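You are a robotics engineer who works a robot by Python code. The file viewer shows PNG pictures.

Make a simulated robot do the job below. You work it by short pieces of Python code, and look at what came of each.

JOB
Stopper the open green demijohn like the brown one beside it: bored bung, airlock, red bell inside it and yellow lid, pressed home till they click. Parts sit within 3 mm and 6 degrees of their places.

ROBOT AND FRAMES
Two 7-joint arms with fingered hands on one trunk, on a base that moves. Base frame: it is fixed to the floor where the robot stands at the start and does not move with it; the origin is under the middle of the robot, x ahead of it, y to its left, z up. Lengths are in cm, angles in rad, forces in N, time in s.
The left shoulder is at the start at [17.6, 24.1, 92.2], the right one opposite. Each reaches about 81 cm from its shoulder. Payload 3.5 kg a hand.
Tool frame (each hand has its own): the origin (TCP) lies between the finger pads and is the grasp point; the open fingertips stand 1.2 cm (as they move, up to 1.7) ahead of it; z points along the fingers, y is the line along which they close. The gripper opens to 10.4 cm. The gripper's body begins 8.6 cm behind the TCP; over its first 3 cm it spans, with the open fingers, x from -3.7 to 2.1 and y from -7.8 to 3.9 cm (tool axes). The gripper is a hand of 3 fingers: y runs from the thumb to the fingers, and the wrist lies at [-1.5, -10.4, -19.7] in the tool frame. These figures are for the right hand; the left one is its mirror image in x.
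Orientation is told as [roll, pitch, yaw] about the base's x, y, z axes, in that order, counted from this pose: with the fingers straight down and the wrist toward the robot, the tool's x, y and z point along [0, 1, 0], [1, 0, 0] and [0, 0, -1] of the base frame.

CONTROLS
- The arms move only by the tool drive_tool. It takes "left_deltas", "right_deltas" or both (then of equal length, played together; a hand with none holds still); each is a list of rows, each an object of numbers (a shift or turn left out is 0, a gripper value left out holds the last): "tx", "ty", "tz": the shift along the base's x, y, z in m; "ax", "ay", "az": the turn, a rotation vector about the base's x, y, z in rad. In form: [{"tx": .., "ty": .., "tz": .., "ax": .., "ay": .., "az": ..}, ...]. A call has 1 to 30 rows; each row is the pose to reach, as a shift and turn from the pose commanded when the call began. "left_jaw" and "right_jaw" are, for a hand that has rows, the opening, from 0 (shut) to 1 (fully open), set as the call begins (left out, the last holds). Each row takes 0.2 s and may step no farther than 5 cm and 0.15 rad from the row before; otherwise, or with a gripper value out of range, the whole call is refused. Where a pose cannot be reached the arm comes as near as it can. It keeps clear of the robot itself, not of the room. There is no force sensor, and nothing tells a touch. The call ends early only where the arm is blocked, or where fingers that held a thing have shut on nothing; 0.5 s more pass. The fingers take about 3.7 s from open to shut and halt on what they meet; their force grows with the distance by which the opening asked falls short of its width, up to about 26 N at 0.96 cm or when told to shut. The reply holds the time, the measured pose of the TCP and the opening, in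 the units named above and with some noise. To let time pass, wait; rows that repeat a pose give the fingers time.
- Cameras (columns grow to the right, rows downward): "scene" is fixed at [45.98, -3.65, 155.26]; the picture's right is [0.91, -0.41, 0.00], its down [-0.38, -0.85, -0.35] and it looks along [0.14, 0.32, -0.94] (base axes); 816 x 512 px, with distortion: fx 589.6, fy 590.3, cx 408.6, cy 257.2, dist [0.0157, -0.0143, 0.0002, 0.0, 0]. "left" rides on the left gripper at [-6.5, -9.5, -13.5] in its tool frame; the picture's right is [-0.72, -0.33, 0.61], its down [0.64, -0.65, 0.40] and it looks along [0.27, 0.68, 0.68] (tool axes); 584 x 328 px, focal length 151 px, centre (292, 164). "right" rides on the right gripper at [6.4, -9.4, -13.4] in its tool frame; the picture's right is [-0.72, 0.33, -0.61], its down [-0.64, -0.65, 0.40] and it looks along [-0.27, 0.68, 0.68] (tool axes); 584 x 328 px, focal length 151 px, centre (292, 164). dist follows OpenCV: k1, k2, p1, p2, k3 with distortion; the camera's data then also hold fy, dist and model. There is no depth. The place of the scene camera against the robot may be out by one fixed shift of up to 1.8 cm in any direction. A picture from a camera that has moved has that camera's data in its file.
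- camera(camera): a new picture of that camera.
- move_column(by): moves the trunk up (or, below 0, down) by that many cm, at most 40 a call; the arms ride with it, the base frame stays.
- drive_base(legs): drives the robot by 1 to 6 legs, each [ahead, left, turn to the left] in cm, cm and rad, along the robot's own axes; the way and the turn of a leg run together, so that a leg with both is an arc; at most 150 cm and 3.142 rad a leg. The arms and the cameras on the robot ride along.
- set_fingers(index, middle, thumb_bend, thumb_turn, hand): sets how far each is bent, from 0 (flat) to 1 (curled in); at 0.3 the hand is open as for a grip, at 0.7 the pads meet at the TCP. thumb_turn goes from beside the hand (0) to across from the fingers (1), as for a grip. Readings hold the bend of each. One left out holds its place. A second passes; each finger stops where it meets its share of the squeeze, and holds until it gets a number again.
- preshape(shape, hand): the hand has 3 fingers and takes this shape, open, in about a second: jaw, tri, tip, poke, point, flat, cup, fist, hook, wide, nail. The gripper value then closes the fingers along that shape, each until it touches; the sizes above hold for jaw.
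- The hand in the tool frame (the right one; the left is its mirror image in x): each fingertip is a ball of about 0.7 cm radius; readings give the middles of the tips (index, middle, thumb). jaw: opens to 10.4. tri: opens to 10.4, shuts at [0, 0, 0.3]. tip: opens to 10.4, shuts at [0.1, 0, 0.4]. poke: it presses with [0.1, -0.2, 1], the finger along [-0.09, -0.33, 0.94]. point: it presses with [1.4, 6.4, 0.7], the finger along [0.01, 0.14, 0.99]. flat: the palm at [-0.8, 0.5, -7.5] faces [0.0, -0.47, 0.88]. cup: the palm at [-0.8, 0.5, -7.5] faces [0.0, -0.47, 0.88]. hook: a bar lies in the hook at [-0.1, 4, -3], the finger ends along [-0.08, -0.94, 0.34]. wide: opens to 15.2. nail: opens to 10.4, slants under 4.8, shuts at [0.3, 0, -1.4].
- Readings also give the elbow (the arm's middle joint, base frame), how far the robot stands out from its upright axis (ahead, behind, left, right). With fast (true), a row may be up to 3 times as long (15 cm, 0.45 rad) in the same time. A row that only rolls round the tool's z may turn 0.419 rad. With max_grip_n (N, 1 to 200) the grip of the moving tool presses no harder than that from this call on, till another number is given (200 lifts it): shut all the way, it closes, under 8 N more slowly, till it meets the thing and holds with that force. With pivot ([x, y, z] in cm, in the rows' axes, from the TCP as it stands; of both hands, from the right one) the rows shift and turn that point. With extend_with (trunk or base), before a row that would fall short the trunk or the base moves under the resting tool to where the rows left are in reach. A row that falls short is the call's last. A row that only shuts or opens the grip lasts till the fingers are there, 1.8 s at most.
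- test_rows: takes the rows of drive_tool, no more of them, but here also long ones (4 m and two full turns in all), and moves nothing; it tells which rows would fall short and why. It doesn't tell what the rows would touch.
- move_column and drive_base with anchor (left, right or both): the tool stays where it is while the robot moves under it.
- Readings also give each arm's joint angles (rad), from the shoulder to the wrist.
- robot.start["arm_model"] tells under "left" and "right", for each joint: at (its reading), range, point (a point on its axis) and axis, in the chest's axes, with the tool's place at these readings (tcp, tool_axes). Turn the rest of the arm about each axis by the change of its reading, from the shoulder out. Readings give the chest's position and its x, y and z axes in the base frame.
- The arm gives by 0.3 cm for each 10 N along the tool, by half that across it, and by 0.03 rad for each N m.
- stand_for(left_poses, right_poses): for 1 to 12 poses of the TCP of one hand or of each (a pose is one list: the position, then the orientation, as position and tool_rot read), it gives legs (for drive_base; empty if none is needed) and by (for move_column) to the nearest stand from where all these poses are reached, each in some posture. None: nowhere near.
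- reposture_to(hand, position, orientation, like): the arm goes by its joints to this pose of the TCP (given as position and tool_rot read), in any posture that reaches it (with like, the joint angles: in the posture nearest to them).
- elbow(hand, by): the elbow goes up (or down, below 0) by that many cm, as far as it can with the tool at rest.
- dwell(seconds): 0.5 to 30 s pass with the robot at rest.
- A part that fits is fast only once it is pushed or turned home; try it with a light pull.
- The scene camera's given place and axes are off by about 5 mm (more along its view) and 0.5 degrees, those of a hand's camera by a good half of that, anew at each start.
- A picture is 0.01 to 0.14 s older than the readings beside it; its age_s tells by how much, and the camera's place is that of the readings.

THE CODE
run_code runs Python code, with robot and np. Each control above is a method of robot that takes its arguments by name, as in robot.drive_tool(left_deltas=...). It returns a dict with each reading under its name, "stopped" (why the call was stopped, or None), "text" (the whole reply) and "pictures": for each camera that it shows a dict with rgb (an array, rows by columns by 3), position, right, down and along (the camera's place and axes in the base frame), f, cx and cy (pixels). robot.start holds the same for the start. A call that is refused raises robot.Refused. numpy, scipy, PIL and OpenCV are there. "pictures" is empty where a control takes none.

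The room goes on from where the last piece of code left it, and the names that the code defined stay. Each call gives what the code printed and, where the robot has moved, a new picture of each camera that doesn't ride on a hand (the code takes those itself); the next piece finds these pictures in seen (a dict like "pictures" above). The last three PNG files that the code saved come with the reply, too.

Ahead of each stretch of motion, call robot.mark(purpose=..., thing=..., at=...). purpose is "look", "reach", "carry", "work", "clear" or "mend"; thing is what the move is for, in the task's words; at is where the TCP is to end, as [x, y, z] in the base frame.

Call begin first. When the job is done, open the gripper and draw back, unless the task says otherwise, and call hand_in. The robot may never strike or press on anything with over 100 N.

Request:
begin()

```text
The code runs in /workdir/runs/start0.
t: 0.0
left_position: [43.54, 35.26, 100.41]
left_tool_rot: [0.0, -0.001, 0.0]
left_opening: 10.39
left_shape: jaw
left_bend: [0.3, 0.3, 0.3, 0.97]
left_fingertips: [[-0.64, 5.78, 0.27], [1.14, 5.96, 0.41], [0.1, -5.89, 0.21]]
left_joint angles: [2.555, 1.321, -0.969, 2.082, 1.799, -2.011, 0.803]
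left_elbow: [25.28, 52.76, 98.5]
right_position: [47.29, 0.68, 93.87]
right_tool_rot: [0.001, 0.001, 0.0]
right_opening: 10.34
right_shape: jaw
right_bend: [0.3, 0.3, 0.3, 0.97]
right_fingertips: [[0.64, 5.77, 0.36], [-0.99, 5.9, 0.33], [0.04, -5.88, 0.19]]
right_joint angles: [2.431, 0.157, -1.152, 1.963, -1.658, 2.007, -1.405]
right_elbow: [44.9, -26.17, 105.5]
trunk travel left (down, up): [-2.5, 72.9]
robot x, y, heading: [-0.15, 0.35, 0.001]
stands out: [54.9, 24.0, 59.7, 32.9]
chest position: [15.91, -0.05, 93.23]
chest axes: [[0.8986, 0.0, -0.4388], [0.0, 1.0, 0.0], [0.4388, 0.0, 0.8986]]
at 0 s; pictures: scene
```

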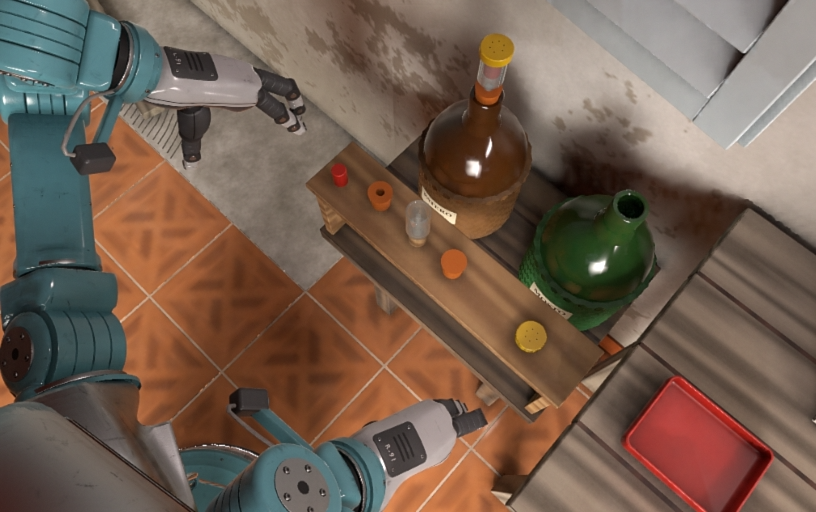

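```python
import numpy as np, cv2
from PIL import Image
print(robot.start.keys())
print(robot.start['arm_model'])
P={}
for c in ['scene','left','right']:
    r=robot.camera(camera=c)
    P[c]=r['pictures'][c]
    print({k:v for k,v in P[c].items() if k!='rgb'})
def save(name,img,s=1,box=None):
    if box is not None: img=img[box[1]:box[3],box[0]:box[2]]
    img=cv2.resize(np.ascontiguousarray(img),None,fx=s,fy=s,interpolation=cv2.INTER_CUBIC)
    Image.fromarray(img).save(name)
save('a.png',P['scene']['rgb'],3,(290,10,690,420))
save('l.png',P['left']['rgb'],2)
save('r.png',P['right']['rgb'],2)
```

```text
dict_keys(['stopped', 'text', 't', 'left_position', 'left_tool_rot', 'left_opening', 'left_shape', 'left_bend', 'left_fingertips', 'left_joint angles', 'left_elbow', 'right_position', 'right_tool_rot', 'right_opening', 'right_shape', 'right_bend', 'right_fingertips', 'right_joint angles', 'right_elbow', 'trunk travel left (down, up)', 'robot x, y, heading', 'stands out', 'chest position', 'chest axes', 'pictures', 'arm_model'])
{'left': {'at': [2.55603, 1.32069, -0.96831, 2.08148, 1.80013, -2.0101, 0.80355], 'range': [[-1.15192, 2.96706], [-0.40143, 2.56563], [-2.56563, 2.56563], [0.03491, 2.51327], [-2.86234, 2.86234], [-2.00713, 2.00713], [-3.00197, 3.00197]], 'point': [[2.0, 17.35, 0.0], [2.0, 24.05, 0.0], [3.24, 32.82, 1.87], [6.04, 52.69, 9.03], [5.5, 49.03, 17.63], [3.72, 36.69, 31.88], [8.62, 36.69, 29.39]], 'axis': [[0.0, -1.0, 0.0], [-0.8334, 0.0, 0.5527], [-0.1368, -0.9689, -0.2062], [0.9901, -0.1403, 0.0022], [0.094, 0.6514, -0.7529], [-0.3265, -0.6942, -0.6414], [-0.8912, 0.0, 0.4536]], 'slides': [False, False, False, False, False, False, False], 'tcp': [21.76, 35.18, 18.74], 'tool_axes': [[-0.0001, 1.0, -0.0001], [0.8986, 0.0001, 0.4387], [0.4387, -0.0001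, -0.8986]]}, 'right': {'at': [2.43107, 0.15725, -1.15209, 1.96367, -1.65754, 2.00783, -1.40464], 'range': [[-1.15192, 2.96706], [-0.40143, 2.56563], [-2.56563, 2.56563], [0.03491, 2.51327], [-2.86234, 2.86234], [-2.00713, 2.00713], [-3.00197, 3.00197]], 'point': [[2.0, -17.35, 0.0], [2.0, -24.05, 0.0], [7.83, -25.47, 6.77], [20.81, -26.18, 23.65], [18.32, -17.65, 26.57], [9.89, -0.73, 27.68], [14.79, -0.73, 25.19]], 'axis': [[0.0, -1.0, 0.0], [0.758, 0.0, -0.6522], [0.6442, -0.1566, 0.7487], [-0.7341, -0.4016, 0.5476], [-0.4451, 0.8935, 0.0585], [-0.4473, -0.1653, -0.879], [0.8912, -0.0001, -0.4535]], 'slides': [False, False, False, False, False, False, False], 'tcp': [27.93, 0.78, 14.54], 'tool_axes': [[0.0001, 1.0, 0.0001], [0.8986, -0.0002, 0.4388], [0.4388, 0.0001, -0.8986]]}}
{'position': array([ 45.98,  -3.65, 155.26]), 'right': array([ 0.9131, -0.4078,  0.    ]), 'down': array([-0.3813, -0.8537, -0.3547]), 'along': array([ 0.1446,  0.3238, -0.935 ]), 'f': 589.6, 'cx': 408.6, 'cy': 257.2, 'fy': 590.3, 'dist': array([ 0.0157, -0.0143,  0.0002,  0.    ,  0.    ]), 'model': 'radial', 'age_s': 0.05}
{'position': array([ 33.98,  28.7 , 113.8 ]), 'right': array([-0.3265, -0.7189, -0.6136]), 'down': array([-0.6517,  0.6414, -0.4047]), 'along': array([ 0.6846,  0.2678, -0.678 ]), 'f': 150.8, 'cx': 292.0, 'cy': 164.0, 'age_s': 0.018}
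{'position': array([ 38.01,   7.49, 107.41]), 'right': array([ 0.326 , -0.7191,  0.6137]), 'down': array([-0.6532, -0.6406, -0.4037]), 'along': array([ 0.6834, -0.2692, -0.6786]), 'f': 150.8, 'cx': 292.0, 'cy': 164.0, 'age_s': 0.032}
at 0 s; pictures: a.png, l.png, r.png
```

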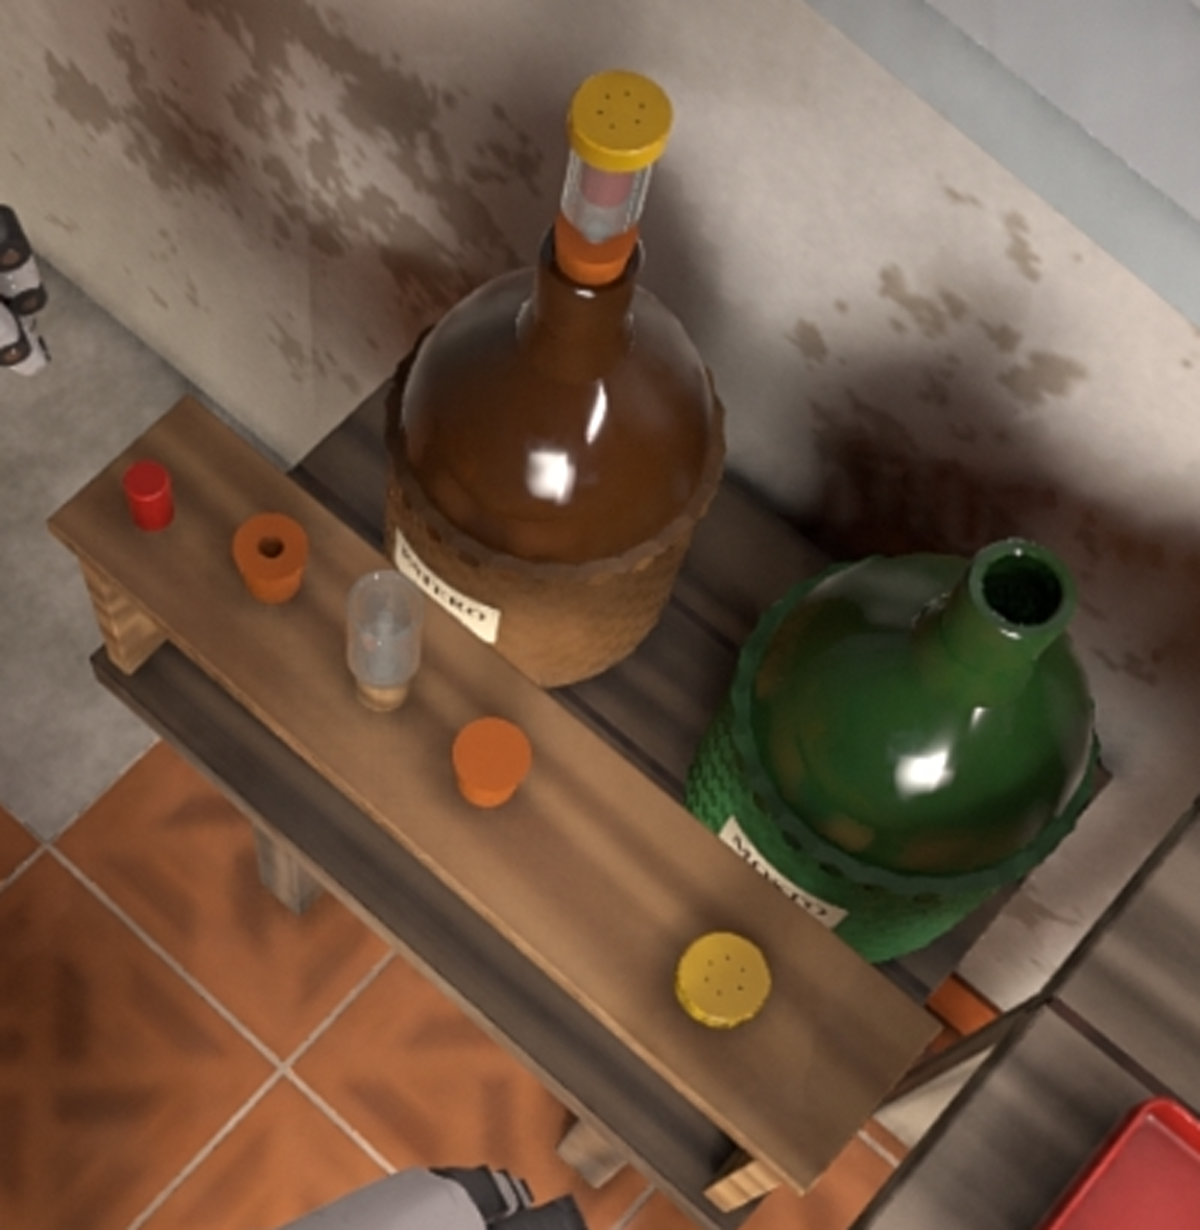

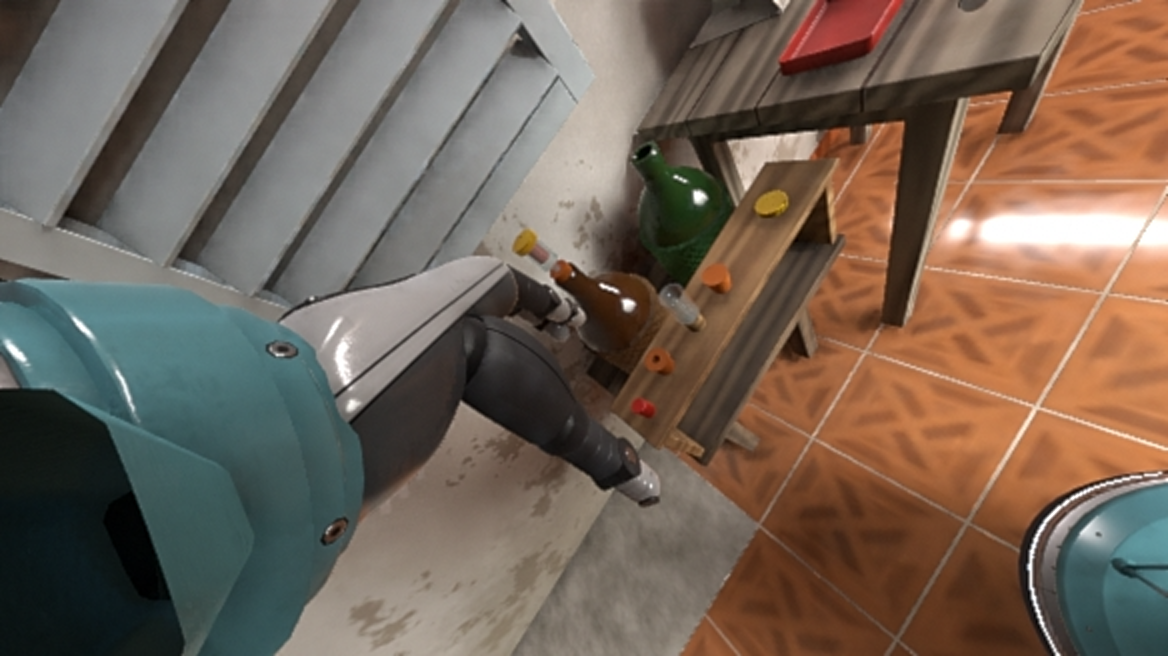

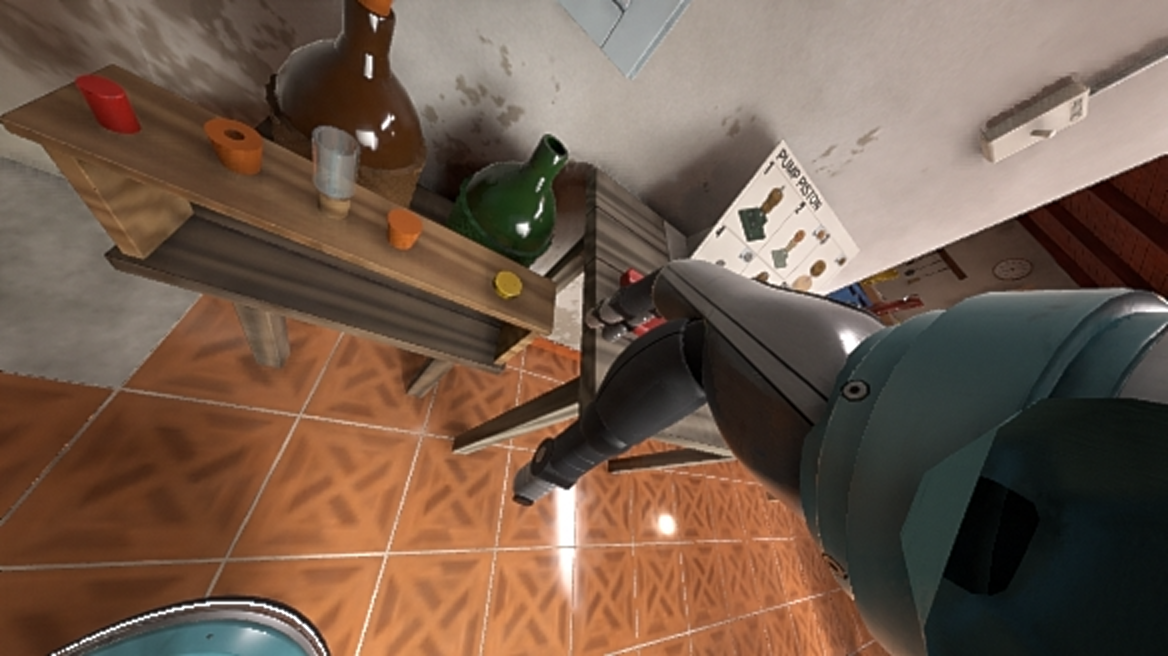

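```python
from scipy.spatial.transform import Rotation as Rot
from scipy.optimize import least_squares
def ray(p,u,v):
    fx=p['f']; fy=p.get('fy',fx)
    if 'dist' in p:
        K=np.array([[fx,0,p['cx']],[0,fy,p['cy']],[0,0,1]])
        x,y=cv2.undistortPoints(np.array([[[u,v]]],float),K,np.array(p['dist'],float))[0,0]
    else: x=(u-p['cx'])/fx; y=(v-p['cy'])/fy
    d=x*np.array(p['right'])+y*np.array(p['down'])+np.array(p['along'])
    return np.array(p['position'],float),d/np.linalg.norm(d)
def proj(p,X):
    X=np.atleast_2d(np.array(X,float))-np.array(p['position'])
    z=X@np.array(p['along']); x=X@np.array(p['right'])/z; y=X@np.array(p['down'])/z
    if 'dist' in p:
        k1,k2,p1,p2,k3=p['dist']; r2=x*x+y*y; g=1+k1*r2+k2*r2*r2+k3*r2**3
        x,y=x*g+2*p1*x*y+p2*(r2+2*x*x), y*g+p1*(r2+2*y*y)+2*p2*x*y
    return np.stack([p['f']*x+p['cx'],p.get('fy',p['f'])*y+p['cy']],1)
def tri(obs):
    A=np.zeros((3,3));b=np.zeros(3)
    for p,u,v in obs:
        o,d=ray(p,u,v); M=np.eye(3)-np.outer(d,d); A+=M;b+=M@o
    X=np.linalg.solve(A,b)
    return X,[np.round(proj(p,X)[0]-[u,v],1) for p,u,v in obs]
def onz(p,u,v,z):
    o,d=ray(p,u,v); return o+d*(z-o[2])/d[2]
def crop(p,cx,cy,w=30,s=10,h=None,grid=True,pts=None,curves=None):
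    h=h or w
    img=p['rgb'] if isinstance(p,dict) else p
    x0=int(round(cx))-w;y0=int(round(cy))-h
    pad=400
    big=cv2.copyMakeBorder(np.ascontiguousarray(img),pad,pad,pad,pad,cv2.BORDER_CONSTANT)
    c=big[y0+pad:y0+pad+2*h,x0+pad:x0+pad+2*w]
    c=cv2.resize(c,None,fx=s,fy=s,interpolation=cv2.INTER_CUBIC).copy()
    T=lambda u,v:(int(round((u-x0+.5)*s-.5)),int(round((v-y0+.5)*s-.5)))
    if grid:
        st=10 if s>=5 else 20
        for u in range((x0//st+1)*st,x0+2*w,st):
            a=T(u,0)[0]; cv2.line(c,(a,0),(a,8),(0,255,255),1); cv2.putText(c,str(u),(a-12,20),0,.4,(0,255,255),1)
        for v in range((y0//st+1)*st,y0+2*h,st):
            a=T(0,v)[1]; cv2.line(c,(0,a),(8,a),(0,255,255),1); cv2.putText(c,str(v),(10,a+4),0,.4,(0,255,255),1)
    if pts is not None:
        for u,v in pts: cv2.circle(c,T(u,v),1,(0,255,0),-1)
    if curves is not None:
        for cu in curves:
            for u,v in cu: cv2.circle(c,T(u,v),1,(0,255,255),-1)
    return c
def savec(name,rows):
    W=max(sum(c.shape[1] for c in r) for r in rows)
    out=[]
    for r in rows:
        H=max(c.shape[0] for c in r)
        im=np.zeros((H,W,3),np.uint8);x=0
        for c in r: im[:c.shape[0],x:x+c.shape[1]]=c; x+=c.shape[1]
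        out.append(im)
    Image.fromarray(np.vstack(out)).save(name)
def avg(cam,n=8):
    ps=[robot.camera(camera=cam)['pictures'][cam] for i in range(n)]
    p=dict(ps[0]); p['rgb']=np.clip(np.mean([q['rgb'].astype(float) for q in ps],0)+.5,0,255).astype(np.uint8)
    for k in ['position','right','down','along']: p[k]=np.mean([q[k] for q in ps],0)
    return p
S0=avg('scene');L0=avg('left');R0=avg('right')
print(L0['position'],R0['position'])
savec('a.png',[[crop(S0,340,175,25,8),crop(S0,380,195,25,8),crop(S0,418,224,25,8,h=30)],[crop(S0,454,264,25,8),crop(S0,531,336,25,8),crop(S0,628,208,25,8)]])
savec('b.png',[[crop(S0,492,80,35,10,h=55),crop(L0,272,128,25,12)]])
savec('c.png',[[crop(R0,55,52,25,8),crop(R0,118,72,25,8),crop(R0,167,86,25,8,h=30)],[crop(R0,202,114,25,8),crop(R0,254,142,25,8),crop(R0,275,78,25,8)],[crop(L0,335,165,45,8,h=50),crop(L0,355,90,45,8,h=30)]])
```

```text
[ 33.98  28.7  113.8 ] [ 38.01   7.49 107.41]
at 0 s; pictures: a.png, b.png, c.png
```

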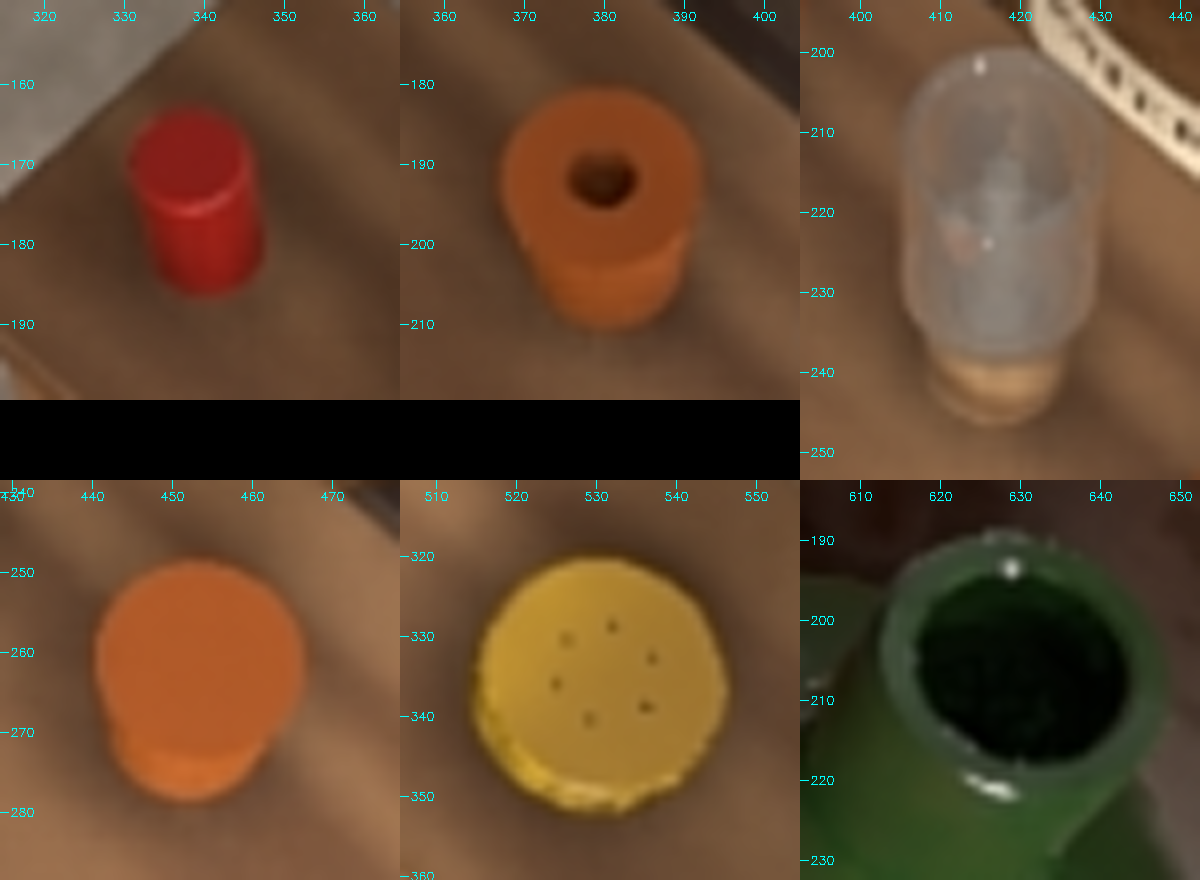

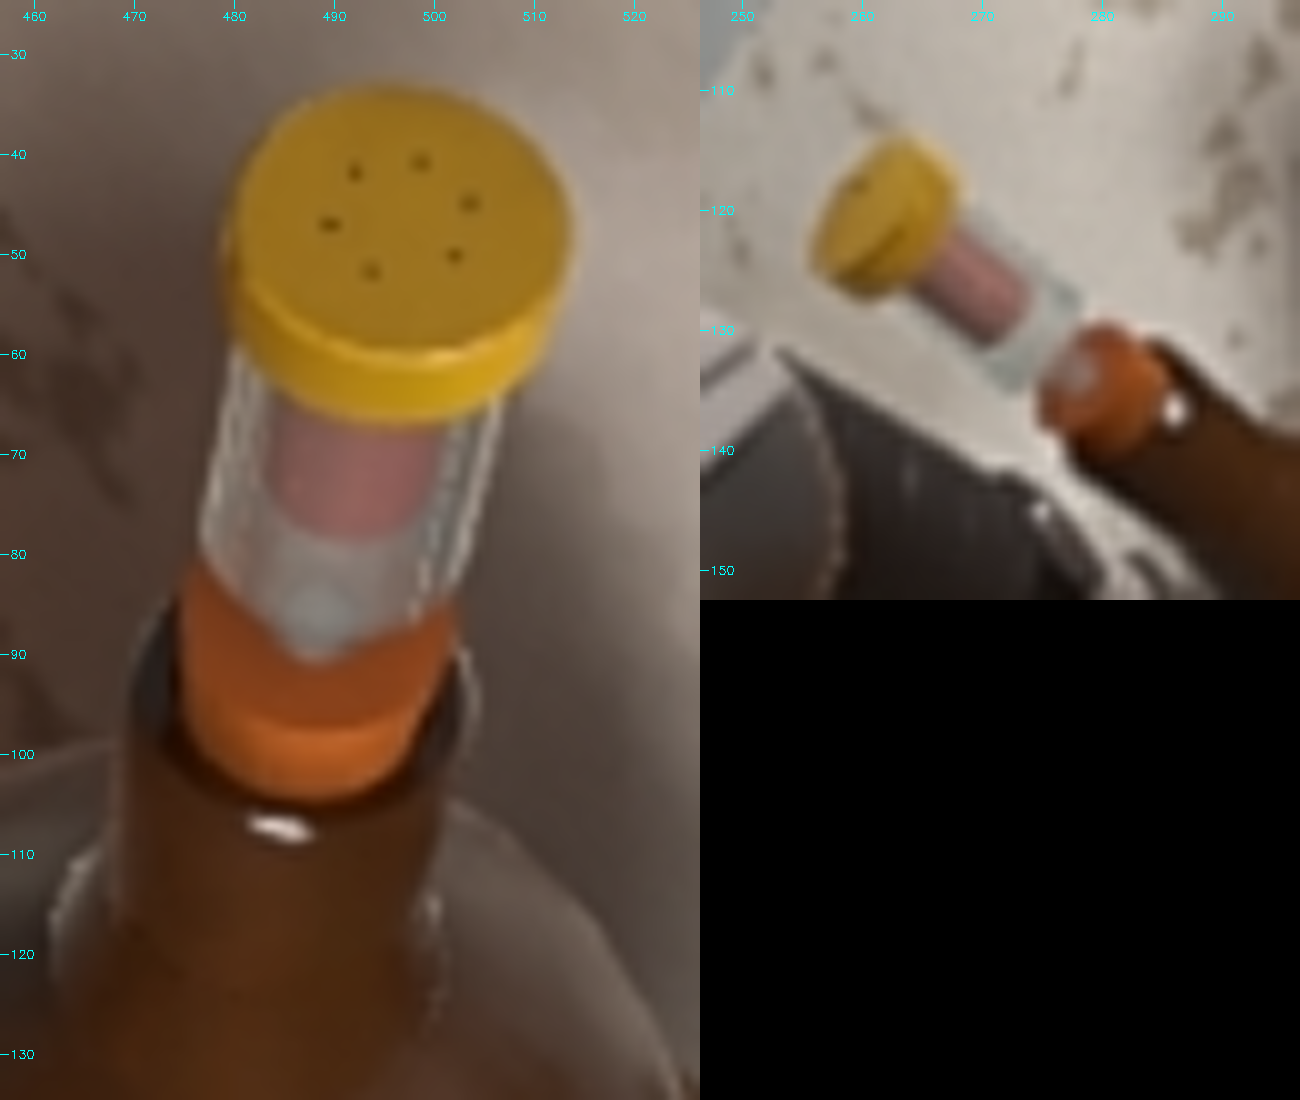

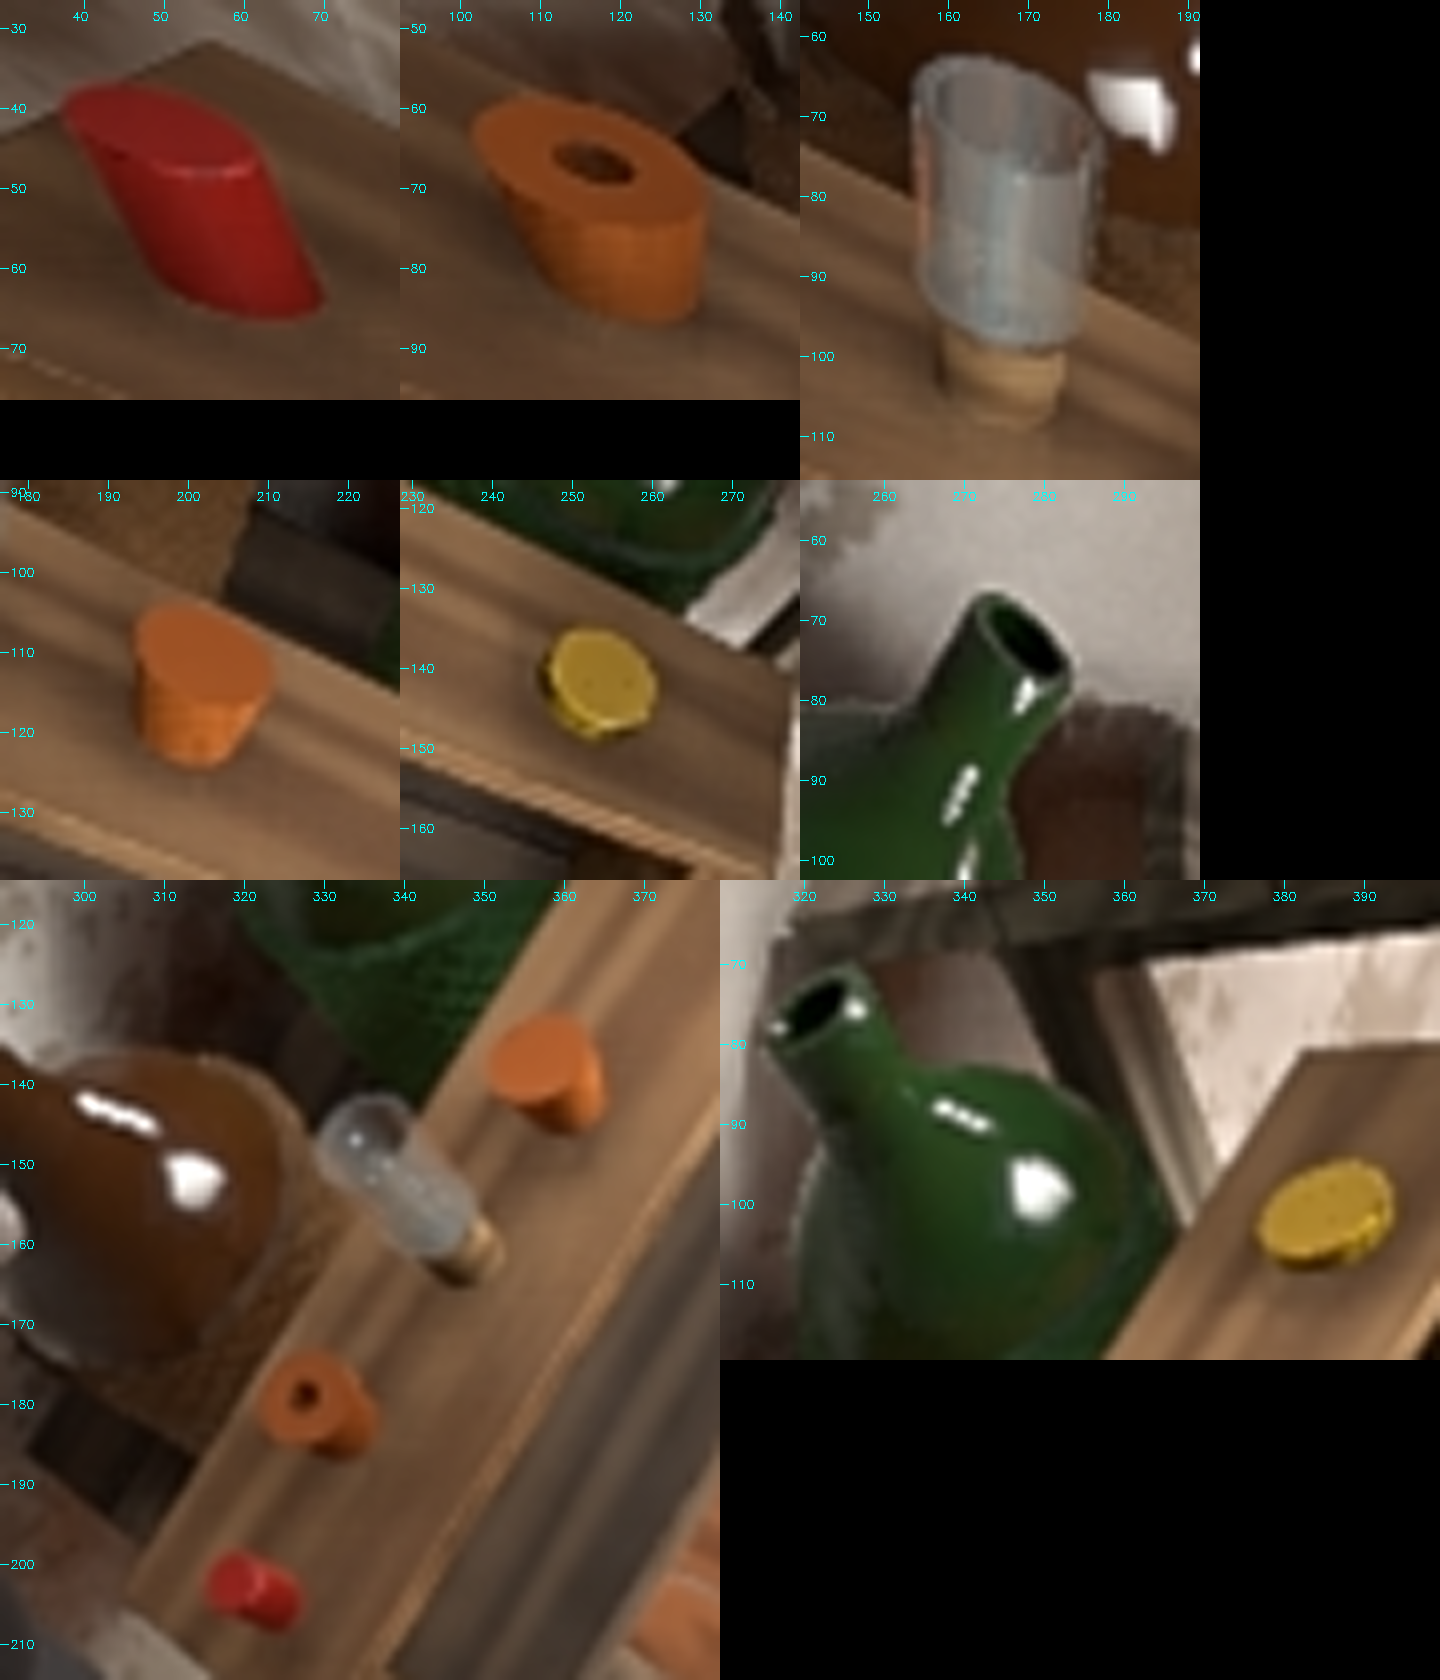

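```python
ob={'bell':[(338.2,169.2),(49.5,42.7),(319,202.2)],
'bung':[(379.7,191.7),(116.5,66.7),(327.7,178.7)],
'lock':[(417.7,211),(167.3,69.8),(335,146.5)],
'solid':[(453.4,260.7),(202,110),(356.6,136.6)],
'lid':[(531,334.7),(254,141),(385,100.4)],
'neck':[(630.3,206),(277.6,72.5),(321.7,75.6)]}
for k,o in ob.items():
    print(k,tri([(S0,*o[0]),(R0,*o[1]),(L0,*o[2])]), tri([(R0,*o[1]),(L0,*o[2])]))
print(tri([(S0,496.5,46.3),(L0,260.3,119.5)]))
print(tri([(S0,488.3,86.5),(L0,278,133.5)]))
print(tri([(S0,352.5,141.5),(R0,55.5,31.5),(L0,304.5,205)]))
print(tri([(S0,602.5,353),(R0,277,141),(L0,382.5,81)]))
print(np.abs(S0['rgb'].astype(int)-P['scene']['rgb']).mean())
```

```text
bell (array([54.56650476, 42.0511962 , 74.41241488]), [array([0.9, 0.3]), array([-2.9, -0. ]), array([-0.3, -0.5])]) (array([54.7443547 , 42.15918342, 74.16544399]), [array([-1.3,  0.7]), array([-0.5, -0.6])])
bung (array([58.85933978, 35.92856901, 74.53540751]), [array([ 0.3, -0.4]), array([-1. ,  0.4]), array([-0.1, -0.4])]) (array([58.98823512, 36.02636347, 74.3966338 ]), [array([-0.6,  0.5]), array([-0.3, -0.4])])
lock (array([61.49961932, 28.15596342, 80.60775905]), [array([-0.5, -1.1]), array([0.3, 0.8]), array([ 0.1, -0.3])]) (array([61.44568106, 28.21944841, 80.69952919]), [array([-0.2,  0.2]), array([-0.1, -0.1])])
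solid (array([64.28084346, 21.4913116 , 74.38120913]), [array([-0.7, -1.8]), array([0.3, 1.3]), array([-0.1, -0.5])]) (array([64.0802842 , 21.6084601 , 74.68724662]), [array([-0.5,  0.4]), array([-0.3, -0.4])])
lid (array([70.16810124,  7.5335686 , 71.73637373]), [array([-1. , -2.2]), array([0.6, 1.3]), array([-0.5, -0.2])]) (array([69.35541416,  7.93637938, 72.68713772]), [array([-0.4,  0.3]), array([-0.3, -0.4])])
neck (array([86.56723919, 15.77196107, 84.50683301]), [array([-1.9, -1.4]), array([0.8, 1.4]), array([-0.6,  0. ])]) (array([85.09651179, 15.95676863, 85.23388745]), [array([-0.2,  0.2]), array([-0.1, -0.2])])
(array([77.50174565, 39.29133956, 94.04397554]), [array([0.1, 0.3]), array([-0.1,  0. ])])
(array([77.37505531, 39.17027295, 86.14257134]), [array([-0. , -0.2]), array([ 0.1, -0. ])])
(array([59.11974518, 48.43008707, 70.31705832]), [array([ 0.6, -0.7]), array([-2.7,  0.4]), array([-0.1, -0.8])])
(array([78.92767103,  1.37546705, 70.1881435 ]), [array([-1.2, -4.1]), array([1. , 1.6]), array([-0.3,  0. ])])
0.6321295445261438
at 0 s; pictures: none, as the robot has not moved
```

```python
for i in range(3):
    r=robot.camera(camera='left'); print({k:v for k,v in r.items() if k not in('pictures',)}, r['pictures']['left']['position'])
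for yaw in [0,-0.3,-0.6,-0.9]:
    poses=[[54.6,42,74,0,0,yaw],[58.9,36,74,0,0,yaw],[61.5,28,80,0,0,yaw],[70,7.6,71.5,0,0,yaw],[86,16,86,0,0,yaw],[86,16,101,0,0,yaw]]
    print(yaw,robot.stand_for(left_poses=poses))
for yaw in [0,0.4,0.8]:
    poses=[[54.6,42,74,0,0,yaw],[58.9,36,74,0,0,yaw],[61.5,28,80,0,0,yaw],[70,7.6,71.5,0,0,yaw],[86,16,86,0,0,yaw],[86,16,101,0,0,yaw]]
    print('R',yaw,robot.stand_for(right_poses=poses))
print('shutter corner',tri([(S0,729,148),(R0,314,38),(L0,297,38)]))
print('table corner',tri([(S0,748,207),(R0,298,84),(L0,319,66)]))
print('table leg',onz(S0,497,495,0),'bench leg',onz(S0,388,313,0),onz(S0,488,404,0))
print('low board',tri([(S0,320.5,229),(R0,54,128),(L0,352,228)]),tri([(S0,533,420),(R0,252,184),(L0,421,118)]))
print('base edge',onz(S0,240,455,20),onz(R0,160,322,20))
```

```text
{'stopped': None, 'text': 'taken', 'taken': ''} [ 33.98  28.7  113.8 ]
{'stopped': None, 'text': 'taken', 'taken': ''} [ 33.98  28.7  113.8 ]
{'stopped': None, 'text': 'taken', 'taken': ''} [ 33.98  28.7  113.8 ]
0 {'stopped': None, 'text': 'legs: [[22.5, -15.0, 0.0]]\nby: 10.0', 'legs': [[22.5, -15.0, 0.0]], 'by': 10.0, 'pictures': {}}
-0.3 {'stopped': None, 'text': 'legs: [[22.5, -15.0, 0.0]]\nby: 10.0', 'legs': [[22.5, -15.0, 0.0]], 'by': 10.0, 'pictures': {}}
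-0.6 {'stopped': None, 'text': 'legs: [[22.5, -7.5, 0.0]]\nby: 10.0', 'legs': [[22.5, -7.5, 0.0]], 'by': 10.0, 'pictures': {}}
-0.9 {'stopped': None, 'text': 'legs: [[30.0, -7.5, 0.0]]\nby: 10.0', 'legs': [[30.0, -7.5, 0.0]], 'by': 10.0, 'pictures': {}}
R 0 {'stopped': None, 'text': 'legs: [[15.0, 22.5, 0.0], [0.0, 0.0, 0.262]]\nby: 10.0', 'legs': [[15.0, 22.5, 0.0], [0.0, 0.0, 0.262]], 'by': 10.0, 'pictures': {}}
R 0.4 {'stopped': None, 'text': 'legs: [[22.5, 15.0, 0.0], [0.0, 0.0, 0.262]]\nby: 10.0', 'legs': [[22.5, 15.0, 0.0], [0.0, 0.0, 0.262]], 'by': 10.0, 'pictures': {}}
R 0.8 {'stopped': None, 'text': 'legs: [[22.5, 15.0, 0.0], [0.0, 0.0, 0.262]]\nby: 10.0', 'legs': [[22.5, 15.0, 0.0], [0.0, 0.0, 0.262]], 'by': 10.0, 'pictures': {}}
shutter corner (array([94.17674048, 14.30807465, 96.15689403]), [array([-1.4, -1.7]), array([0.2, 1.4]), array([-0.4, -0.3])])
table corner (array([105.0618278 ,  10.0687365 ,  78.75435455]), [array([-0.9,  0.5]), array([-0.4,  0.9]), array([-0.9, -0.6])])
table leg [ 64.41713949 -15.20397652   0.        ] bench leg [58.27030553 37.60704571  0.        ] [72.18988766  4.98921097  0.        ]
low board (array([49.00885713, 42.5649892 , 54.56764336]), [array([1.5, 1.8]), array([-2.3, -1. ]), array([-0.2,  0.2])]) (array([69.6076169 , -3.05730493, 50.89681126]), [array([ 0.1, -2.1]), array([-0.3,  1.5]), array([-0.7, -0.7])])
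base edge [14.75110386 16.22819235 20.        ] [22.73664732 -9.09492422 20.        ]
at 0 s; pictures: scene
```

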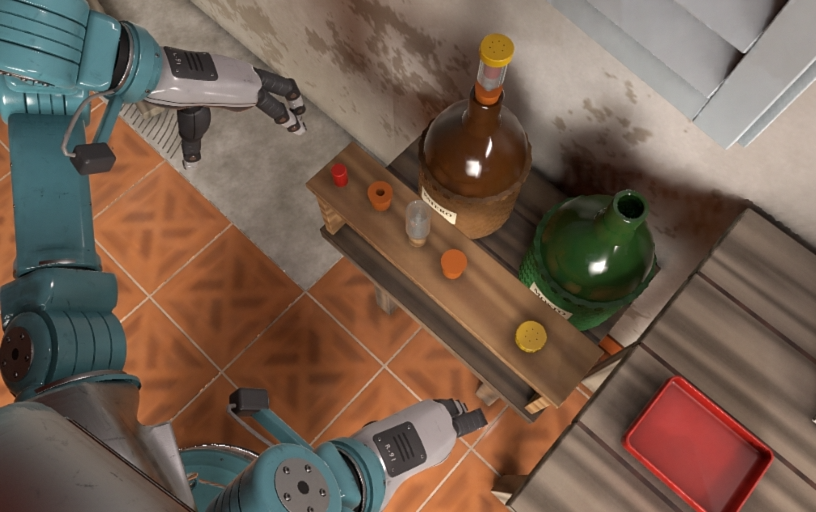

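```python
savec('a.png',[[crop(S0,680,85,140,4,h=90)],[crop(R0,314,25,45,6,h=28),crop(L0,270,45,45,6,h=45)]])
savec('b.png',[[crop(L0,155,85,160,4,h=90)]])
```

```text
at 0 s; pictures: a.png, b.png
```

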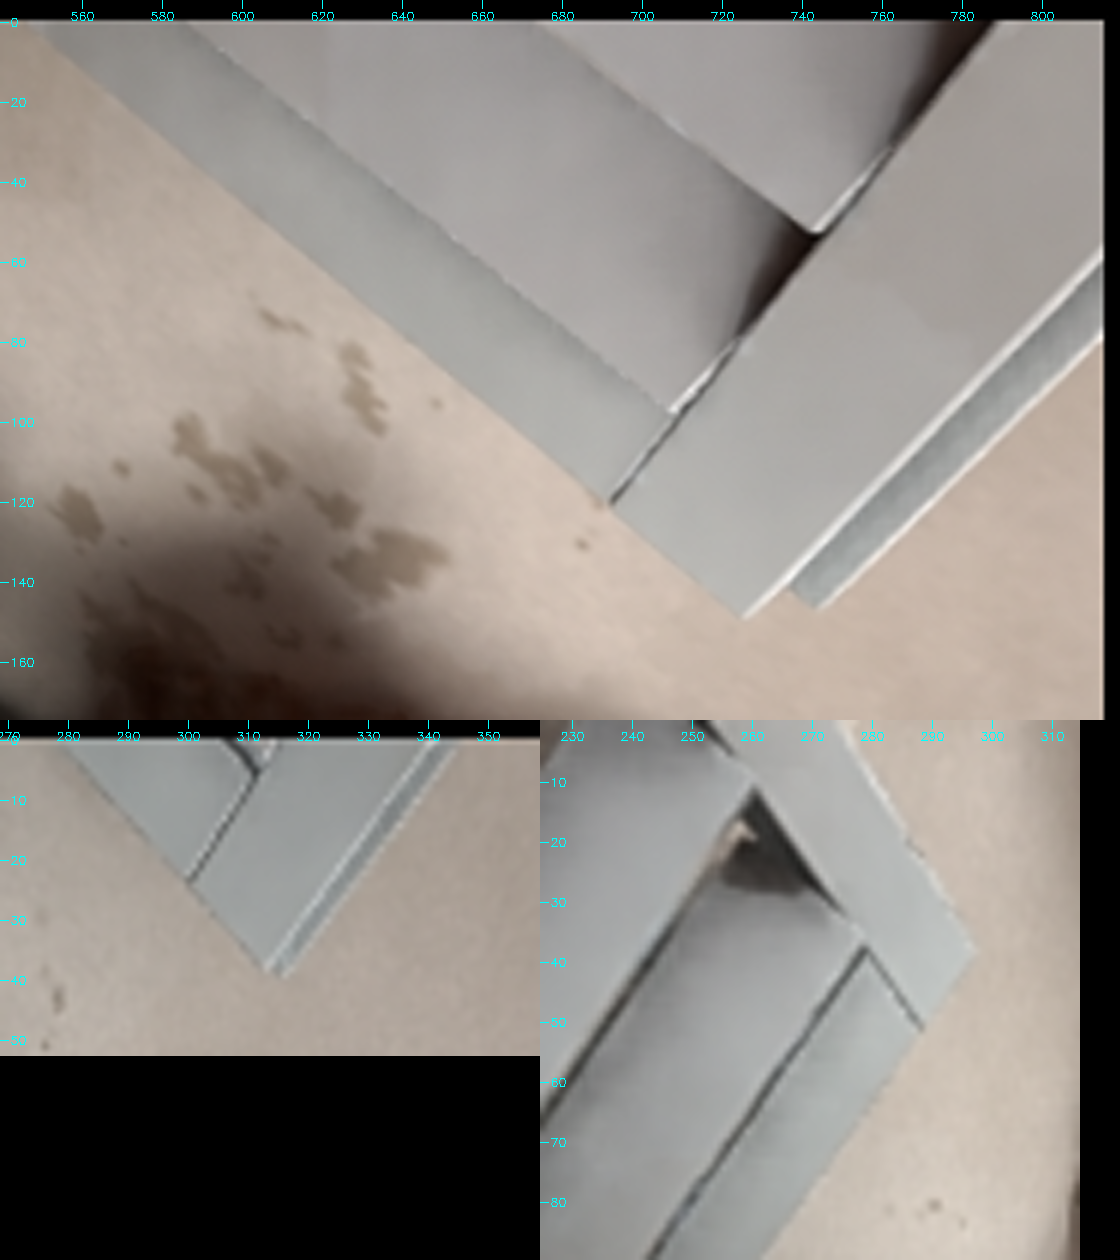

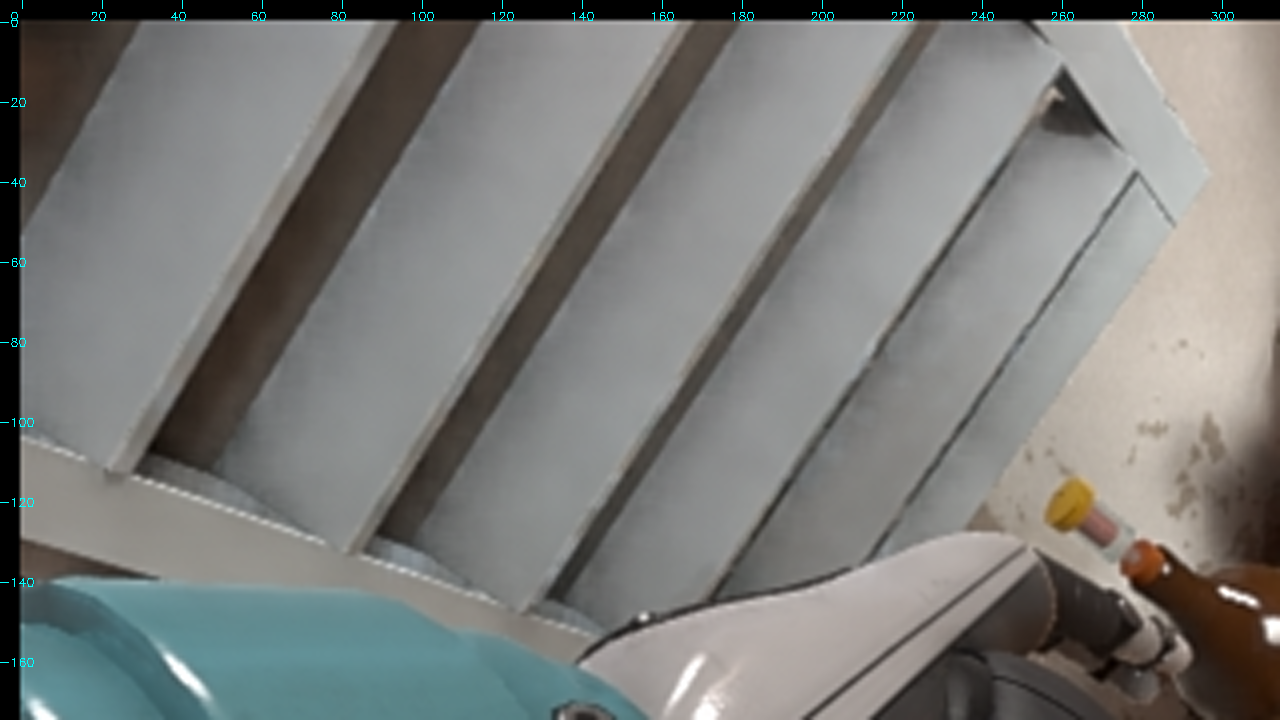

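```python
c1=tri([(S0,725,149),(R0,313.5,38.5),(L0,297,37.5)]);c2=tri([(S0,692,120),(R0,300,23.5),(L0,288,51)]);c3=tri([(S0,743.5,53),(L0,260,10)])
print(c1,c2,c3,onz(S0,545,0,96.3),onz(S0,725,149,96.3))
a=onz(S0,545,0,96.3)-onz(S0,725,149,96.3); n=np.array([a[1],-a[0],0]);n/=np.linalg.norm(n);print(n,np.arctan2(n[1],n[0]),n@c1[0],n@c2[0],n@c3[0],n@[86.5,15.8,0],n@[77.5,39.3,0])
AM=robot.start['arm_model']
def fk(hand,q):
    m=AM[hand];T=np.eye(4);pts=[]
    for i in range(7):
        p=np.array(m['point'][i]);a=np.array(m['axis'][i]);a=a/np.linalg.norm(a)
        pts.append((T@np.r_[p,1])[:3])
        R=Rot.from_rotvec(a*(q[i]-m['at'][i])).as_matrix();M=np.eye(4);M[:3,:3]=R;M[:3,3]=p-R@p;T=T@M
    return (T@np.r_[m['tcp'],1])[:3],T[:3,:3]@np.array(m['tool_axes']).T,np.array(pts)
RD=np.array([[0,1,0],[1,0,0],[0,0,-1.]]).T
def Rtool(rpy): return Rot.from_euler('xyz',rpy).as_matrix()@RD
def ik(hand,pos,R,cp,cR,q0=None):
    m=AM[hand];rg=np.array(m['range']);q0=np.clip(np.array(m['at']) if q0 is None else q0,rg[:,0]+1e-3,rg[:,1]-1e-3)
    def f(q):
        p,Rr,_=fk(hand,q)
        return np.r_[cp+cR@p-pos,30*Rot.from_matrix(cR@Rr@R.T).as_rotvec(),0.03*(q-q0),0.1*((q-rg.mean(1))/(rg[:,1]-rg[:,0])*2)**5]
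    s=least_squares(f,q0,bounds=(rg[:,0],rg[:,1]))
    return s.x,np.linalg.norm(s.fun[:6]),cp+cR@fk(hand,s.x)[2][3]
cR0=np.array(robot.start['chest axes']).T;cp0=np.array(robot.start['chest position'])
print(cp0+cR0@fk('left',AM['left']['at'])[0],cp0+cR0@fk('right',AM['right']['at'])[0])
print(robot.test_rows(left_deltas=[{'tx':.42,'ty':-.195,'tz':-.14,'az':-.5}])['text'])
print(robot.test_rows(left_deltas=[{'tx':.153,'ty':.007,'tz':-.26,'az':-.5}])['text'])
```

```text
(array([93.65838108, 14.32537264, 96.23410835]), [array([-0.9, -1.6]), array([0.4, 0.7]), array([0. , 0.1])]) (array([92.40175772, 19.20258591, 96.13447463]), [array([-1.5, -1.3]), array([0.6, 1.2]), array([-0.3,  0.1])]) (array([ 92.0008671 ,  18.96239503, 108.2003042 ]), [array([-0. , -1.8]), array([ 0.6, -0.1])]) [85.31442486 41.70591275 96.3       ] [93.58322575 14.08238026 96.3       ]
[0.95800039 0.28676689 0.        ] 0.2908502720375045 93.83280834431203 94.02758595412519 93.57465378273558 87.39795076160945 85.51496913974553
[ 43.686648  35.13     100.521476] [47.38805  0.73    94.03996]
left hand would fall short: row 1 (row 1: the arm is stretched; short by 3.5 cm and 0.035 rad; no clear posture reaches the last pose from here; it does with the base 10.0 cm ahead and 0.0 to the left; it does with the tool turned by [0.14, -0.506, 0.0] rad about the base axes; with extend_with the robot looks for a place from which the rows are in reach)
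left fingertips at the last pose, as now bent (base frame): [[90.4, 12.4, 86.1], [91.3, 13.8, 86.0], [80.4, 18.5, 86.2]]
every row is in reach
left fingertips at the last pose, as now bent (base frame): [[63.7, 32.6, 74.1], [64.6, 34.0, 74.0], [53.7, 38.7, 74.2]]
at 0 s; pictures: scene
```

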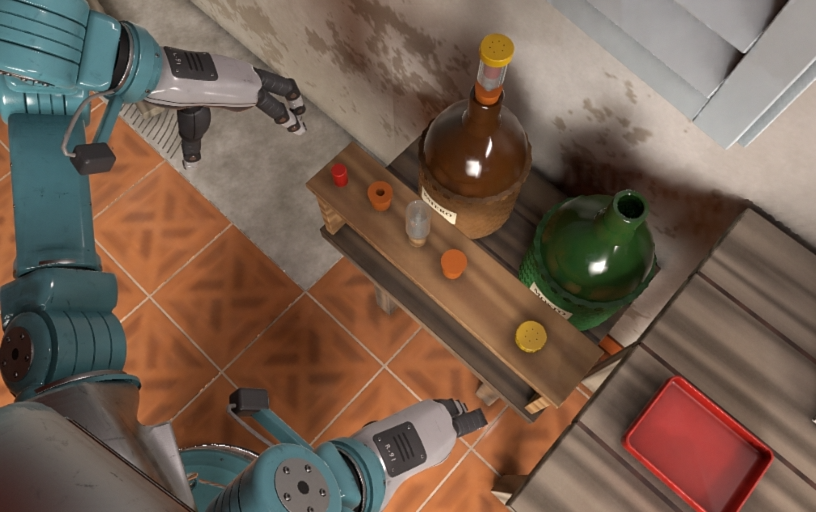

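```python
def seq(yp,yn):
    N=[86.5,15.8]
    return [[58.9,36,82,yp],[58.9,36,74,yp],[60,35,88,yp],[*N,92,yn],[*N,85,yn],[*N,90,yn],[61.5,28,79,yp],[61.5,28,88,yp],[*N,99,yn],[*N,92,yn],[*N,98,yn],[54.6,42,74,yp],[*N,100,yn],[70,7.6,80,yp],[70,7.6,71.5,yp],[*N,98,yn]]
cur=np.array([43.6,35.2,100.45])
for b in [(14,0,0),(16,-6,0),(12,3,-.3),(14,0,-.3),(12,8,-.4)]:
  for yp,yn in [(-.4,-.8)]:
    Rb=Rot.from_euler('z',b[2]).as_matrix();rows=[]
    q=None;out=[]
    for s in seq(yp,yn):
        p=Rb.T@(np.array(s[:3])-[b[0],b[1],0]);d=(p-cur)/100
        rows.append(dict(tx=d[0],ty=d[1],tz=d[2],az=s[3]-b[2]))
        q,e,el=ik('left',p,Rtool([0,0,s[3]-b[2]]),cp0,cR0,q);out.append((s,q.round(2),round(e,2),(Rb@el+[b[0],b[1],0]).round(0)))
    print(b,yp,yn,robot.test_rows(left_deltas=rows)['text'])
    for i in [1,4,6,8,11,14]: print('   ',*out[i])
```

```text
(14, 0, 0) -0.4 -0.8 every row is in reach
left fingertips at the last pose, as now bent (base frame): [[76.1, 11.2, 97.7], [77.4, 12.3, 97.6], [68.4, 20.0, 97.8]]
    [58.9, 36, 74, -0.4] [ 1.95  1.9  -1.45  2.45  1.52 -0.95  0.18] 0.0 [25. 53. 93.]
    [86.5, 15.8, 85, -0.8] [ 2.11  0.59 -1.28  1.27  1.61 -1.27 -0.12] 0.0 [58. 39. 95.]
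    [61.5, 28, 79, -0.4] [ 2.04  1.57 -1.28  2.51  1.46 -1.2   0.59] 0.0 [34. 54. 93.]
    [86.5, 15.8, 99, -0.8] [ 2.4   0.39 -1.25  0.84  1.71 -1.52 -0.25] 0.0 [ 58.  33. 104.]
    [54.6, 42, 74, -0.4] [ 2.12  2.14 -1.57  2.37  1.71 -1.03 -0.2 ] 0.0 [18. 51. 91.]
    [70, 7.6, 71.5, -0.4] [ 2.    0.68 -1.58  2.21  0.94 -1.3   1.22] 0.0 [57. 41. 92.]
(16, -6, 0) -0.4 -0.8 every row is in reach
left fingertips at the last pose, as now bent (base frame): [[74.1, 17.2, 97.7], [75.4, 18.3, 97.6], [66.4, 26.0, 97.8]]
    [58.9, 36, 74, -0.4] [ 2.03  2.05 -1.52  2.32  1.7  -0.97 -0.16] 0.0 [22. 46. 92.]
    [86.5, 15.8, 85, -0.8] [ 2.11  0.77 -1.28  1.37  1.68 -1.29 -0.19] 0.0 [57. 37. 95.]
    [61.5, 28, 79, -0.4] [ 2.06  1.81 -1.32  2.45  1.62 -1.14  0.28] 0.0 [29. 48. 93.]
    [86.5, 15.8, 99, -0.8] [ 2.4   0.57 -1.26  0.98  1.76 -1.55 -0.28] 0.0 [ 58.  32. 103.]
    [54.6, 42, 74, -0.4] [ 2.16  2.22 -1.58  2.19  1.84 -1.12 -0.48] 0.0 [18. 44. 90.]
    [70, 7.6, 71.5, -0.4] [ 1.95  0.92 -1.53  2.35  0.95 -1.27  1.12] 0.0 [54. 40. 91.]
(12, 3, -0.3) -0.4 -0.8 left hand would fall short: row 7 (row 7: joint 4 at its end (1 is at the shoulder); short by 2.5 cm and 0.035 rad; another posture of the arm reaches the last pose; with extend_with the robot looks for a place from which the rows are in reach)
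left fingertips at the last pose, as now bent (base frame): [[72.2, 30.9, 97.7], [73.1, 32.4, 97.6], [62.2, 37.1, 97.8]]
    [58.9, 36, 74, -0.4] [ 2.17  2.42 -1.56  2.46  1.63 -1.08 -0.07] 0.0 [23. 48. 89.]
    [86.5, 15.8, 85, -0.8] [ 2.11  1.08 -1.27  1.51  1.62 -1.3  -0.05] 0.0 [59. 40. 95.]
    [61.5, 28, 79, -0.4] [ 1.95  2.12 -1.2   2.51  1.66 -1.11  0.35] 1.37 [31. 51. 94.]
    [86.5, 15.8, 99, -0.8] [ 2.42  0.86 -1.25  1.16  1.67 -1.6  -0.13] 0.0 [ 61.  35. 101.]
    [54.6, 42, 74, -0.4] [ 2.8   2.57 -1.57  2.31  1.6  -1.73 -0.33] 0.57 [25. 44. 76.]
    [70, 7.6, 71.5, -0.4] [ 1.97  1.13 -1.56  2.41  0.92 -1.34  1.26] 0.0 [59. 41. 92.]
(14, 0, -0.3) -0.4 -0.8 left hand would fall short: row 7 (row 7: joint 4 at its end (1 is at the shoulder); short by 2.1 cm and 0.035 rad; another posture of the arm reaches the last pose; with extend_with the robot looks for a place from which the rows are in reach)
left fingertips at the last pose, as now bent (base frame): [[69.4, 33.2, 97.7], [70.3, 34.6, 97.6], [59.4, 39.3, 97.8]]
    [58.9, 36, 74, -0.4] [ 2.25  2.52 -1.55  2.39  1.7  -1.17 -0.24] 0.0 [23. 43. 87.]
    [86.5, 15.8, 85, -0.8] [ 2.1   1.19 -1.26  1.6   1.66 -1.31 -0.07] 0.0 [59. 39. 94.]
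    [61.5, 28, 79, -0.4] [ 2.19  2.24 -1.34  2.51  1.7  -1.24  0.19] 0.94 [30. 47. 90.]
    [86.5, 15.8, 99, -0.8] [ 2.44  0.97 -1.26  1.26  1.71 -1.62 -0.12] 0.0 [ 61.  35. 101.]
    [54.6, 42, 74, -0.4] [ 2.97  2.57 -1.5   2.21  1.57 -1.95 -0.44] 1.04 [30. 40. 73.]
    [70, 7.6, 71.5, -0.4] [ 1.94  1.26 -1.53  2.51  0.92 -1.32  1.23] 0.04 [58. 41. 91.]
(12, 8, -0.4) -0.4 -0.8 left hand would fall short: row 2, 3, 7, 8, 12 (row 2: joint 4 at its end (1 is at the shoulder); short by 7.1 cm and 0.0 rad; another posture of the arm reaches the last pose; with extend_with the robot looks for a place from which the rows are in reach)
left fingertips at the last pose, as now bent (base frame): [[70.7, 33.4, 97.7], [71.4, 34.9, 97.6], [60.1, 38.5, 97.8]]
    [58.9, 36, 74, -0.4] [ 2.23  2.53 -1.55  2.51  1.62 -1.15 -0.03] 1.2 [24. 50. 88.]
    [86.5, 15.8, 85, -0.8] [ 2.11  1.16 -1.27  1.61  1.58 -1.3   0.06] 0.0 [61. 42. 94.]
    [61.5, 28, 79, -0.4] [ 1.75  2.21 -1.06  2.51  1.73 -1.02  0.38] 3.53 [34. 53. 98.]
    [86.5, 15.8, 99, -0.8] [ 2.42  0.95 -1.23  1.27  1.63 -1.62 -0.02] 0.0 [ 63.  37. 101.]
    [54.6, 42, 74, -0.4] [ 2.97  2.57 -1.48  2.39  1.59 -1.98 -0.18] 2.88 [32. 46. 73.]
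    [70, 7.6, 71.5, -0.4] [ 2.02  1.12 -1.61  2.44  0.9  -1.4   1.38] 0.0 [62. 41. 92.]
at 0 s; pictures: scene
```

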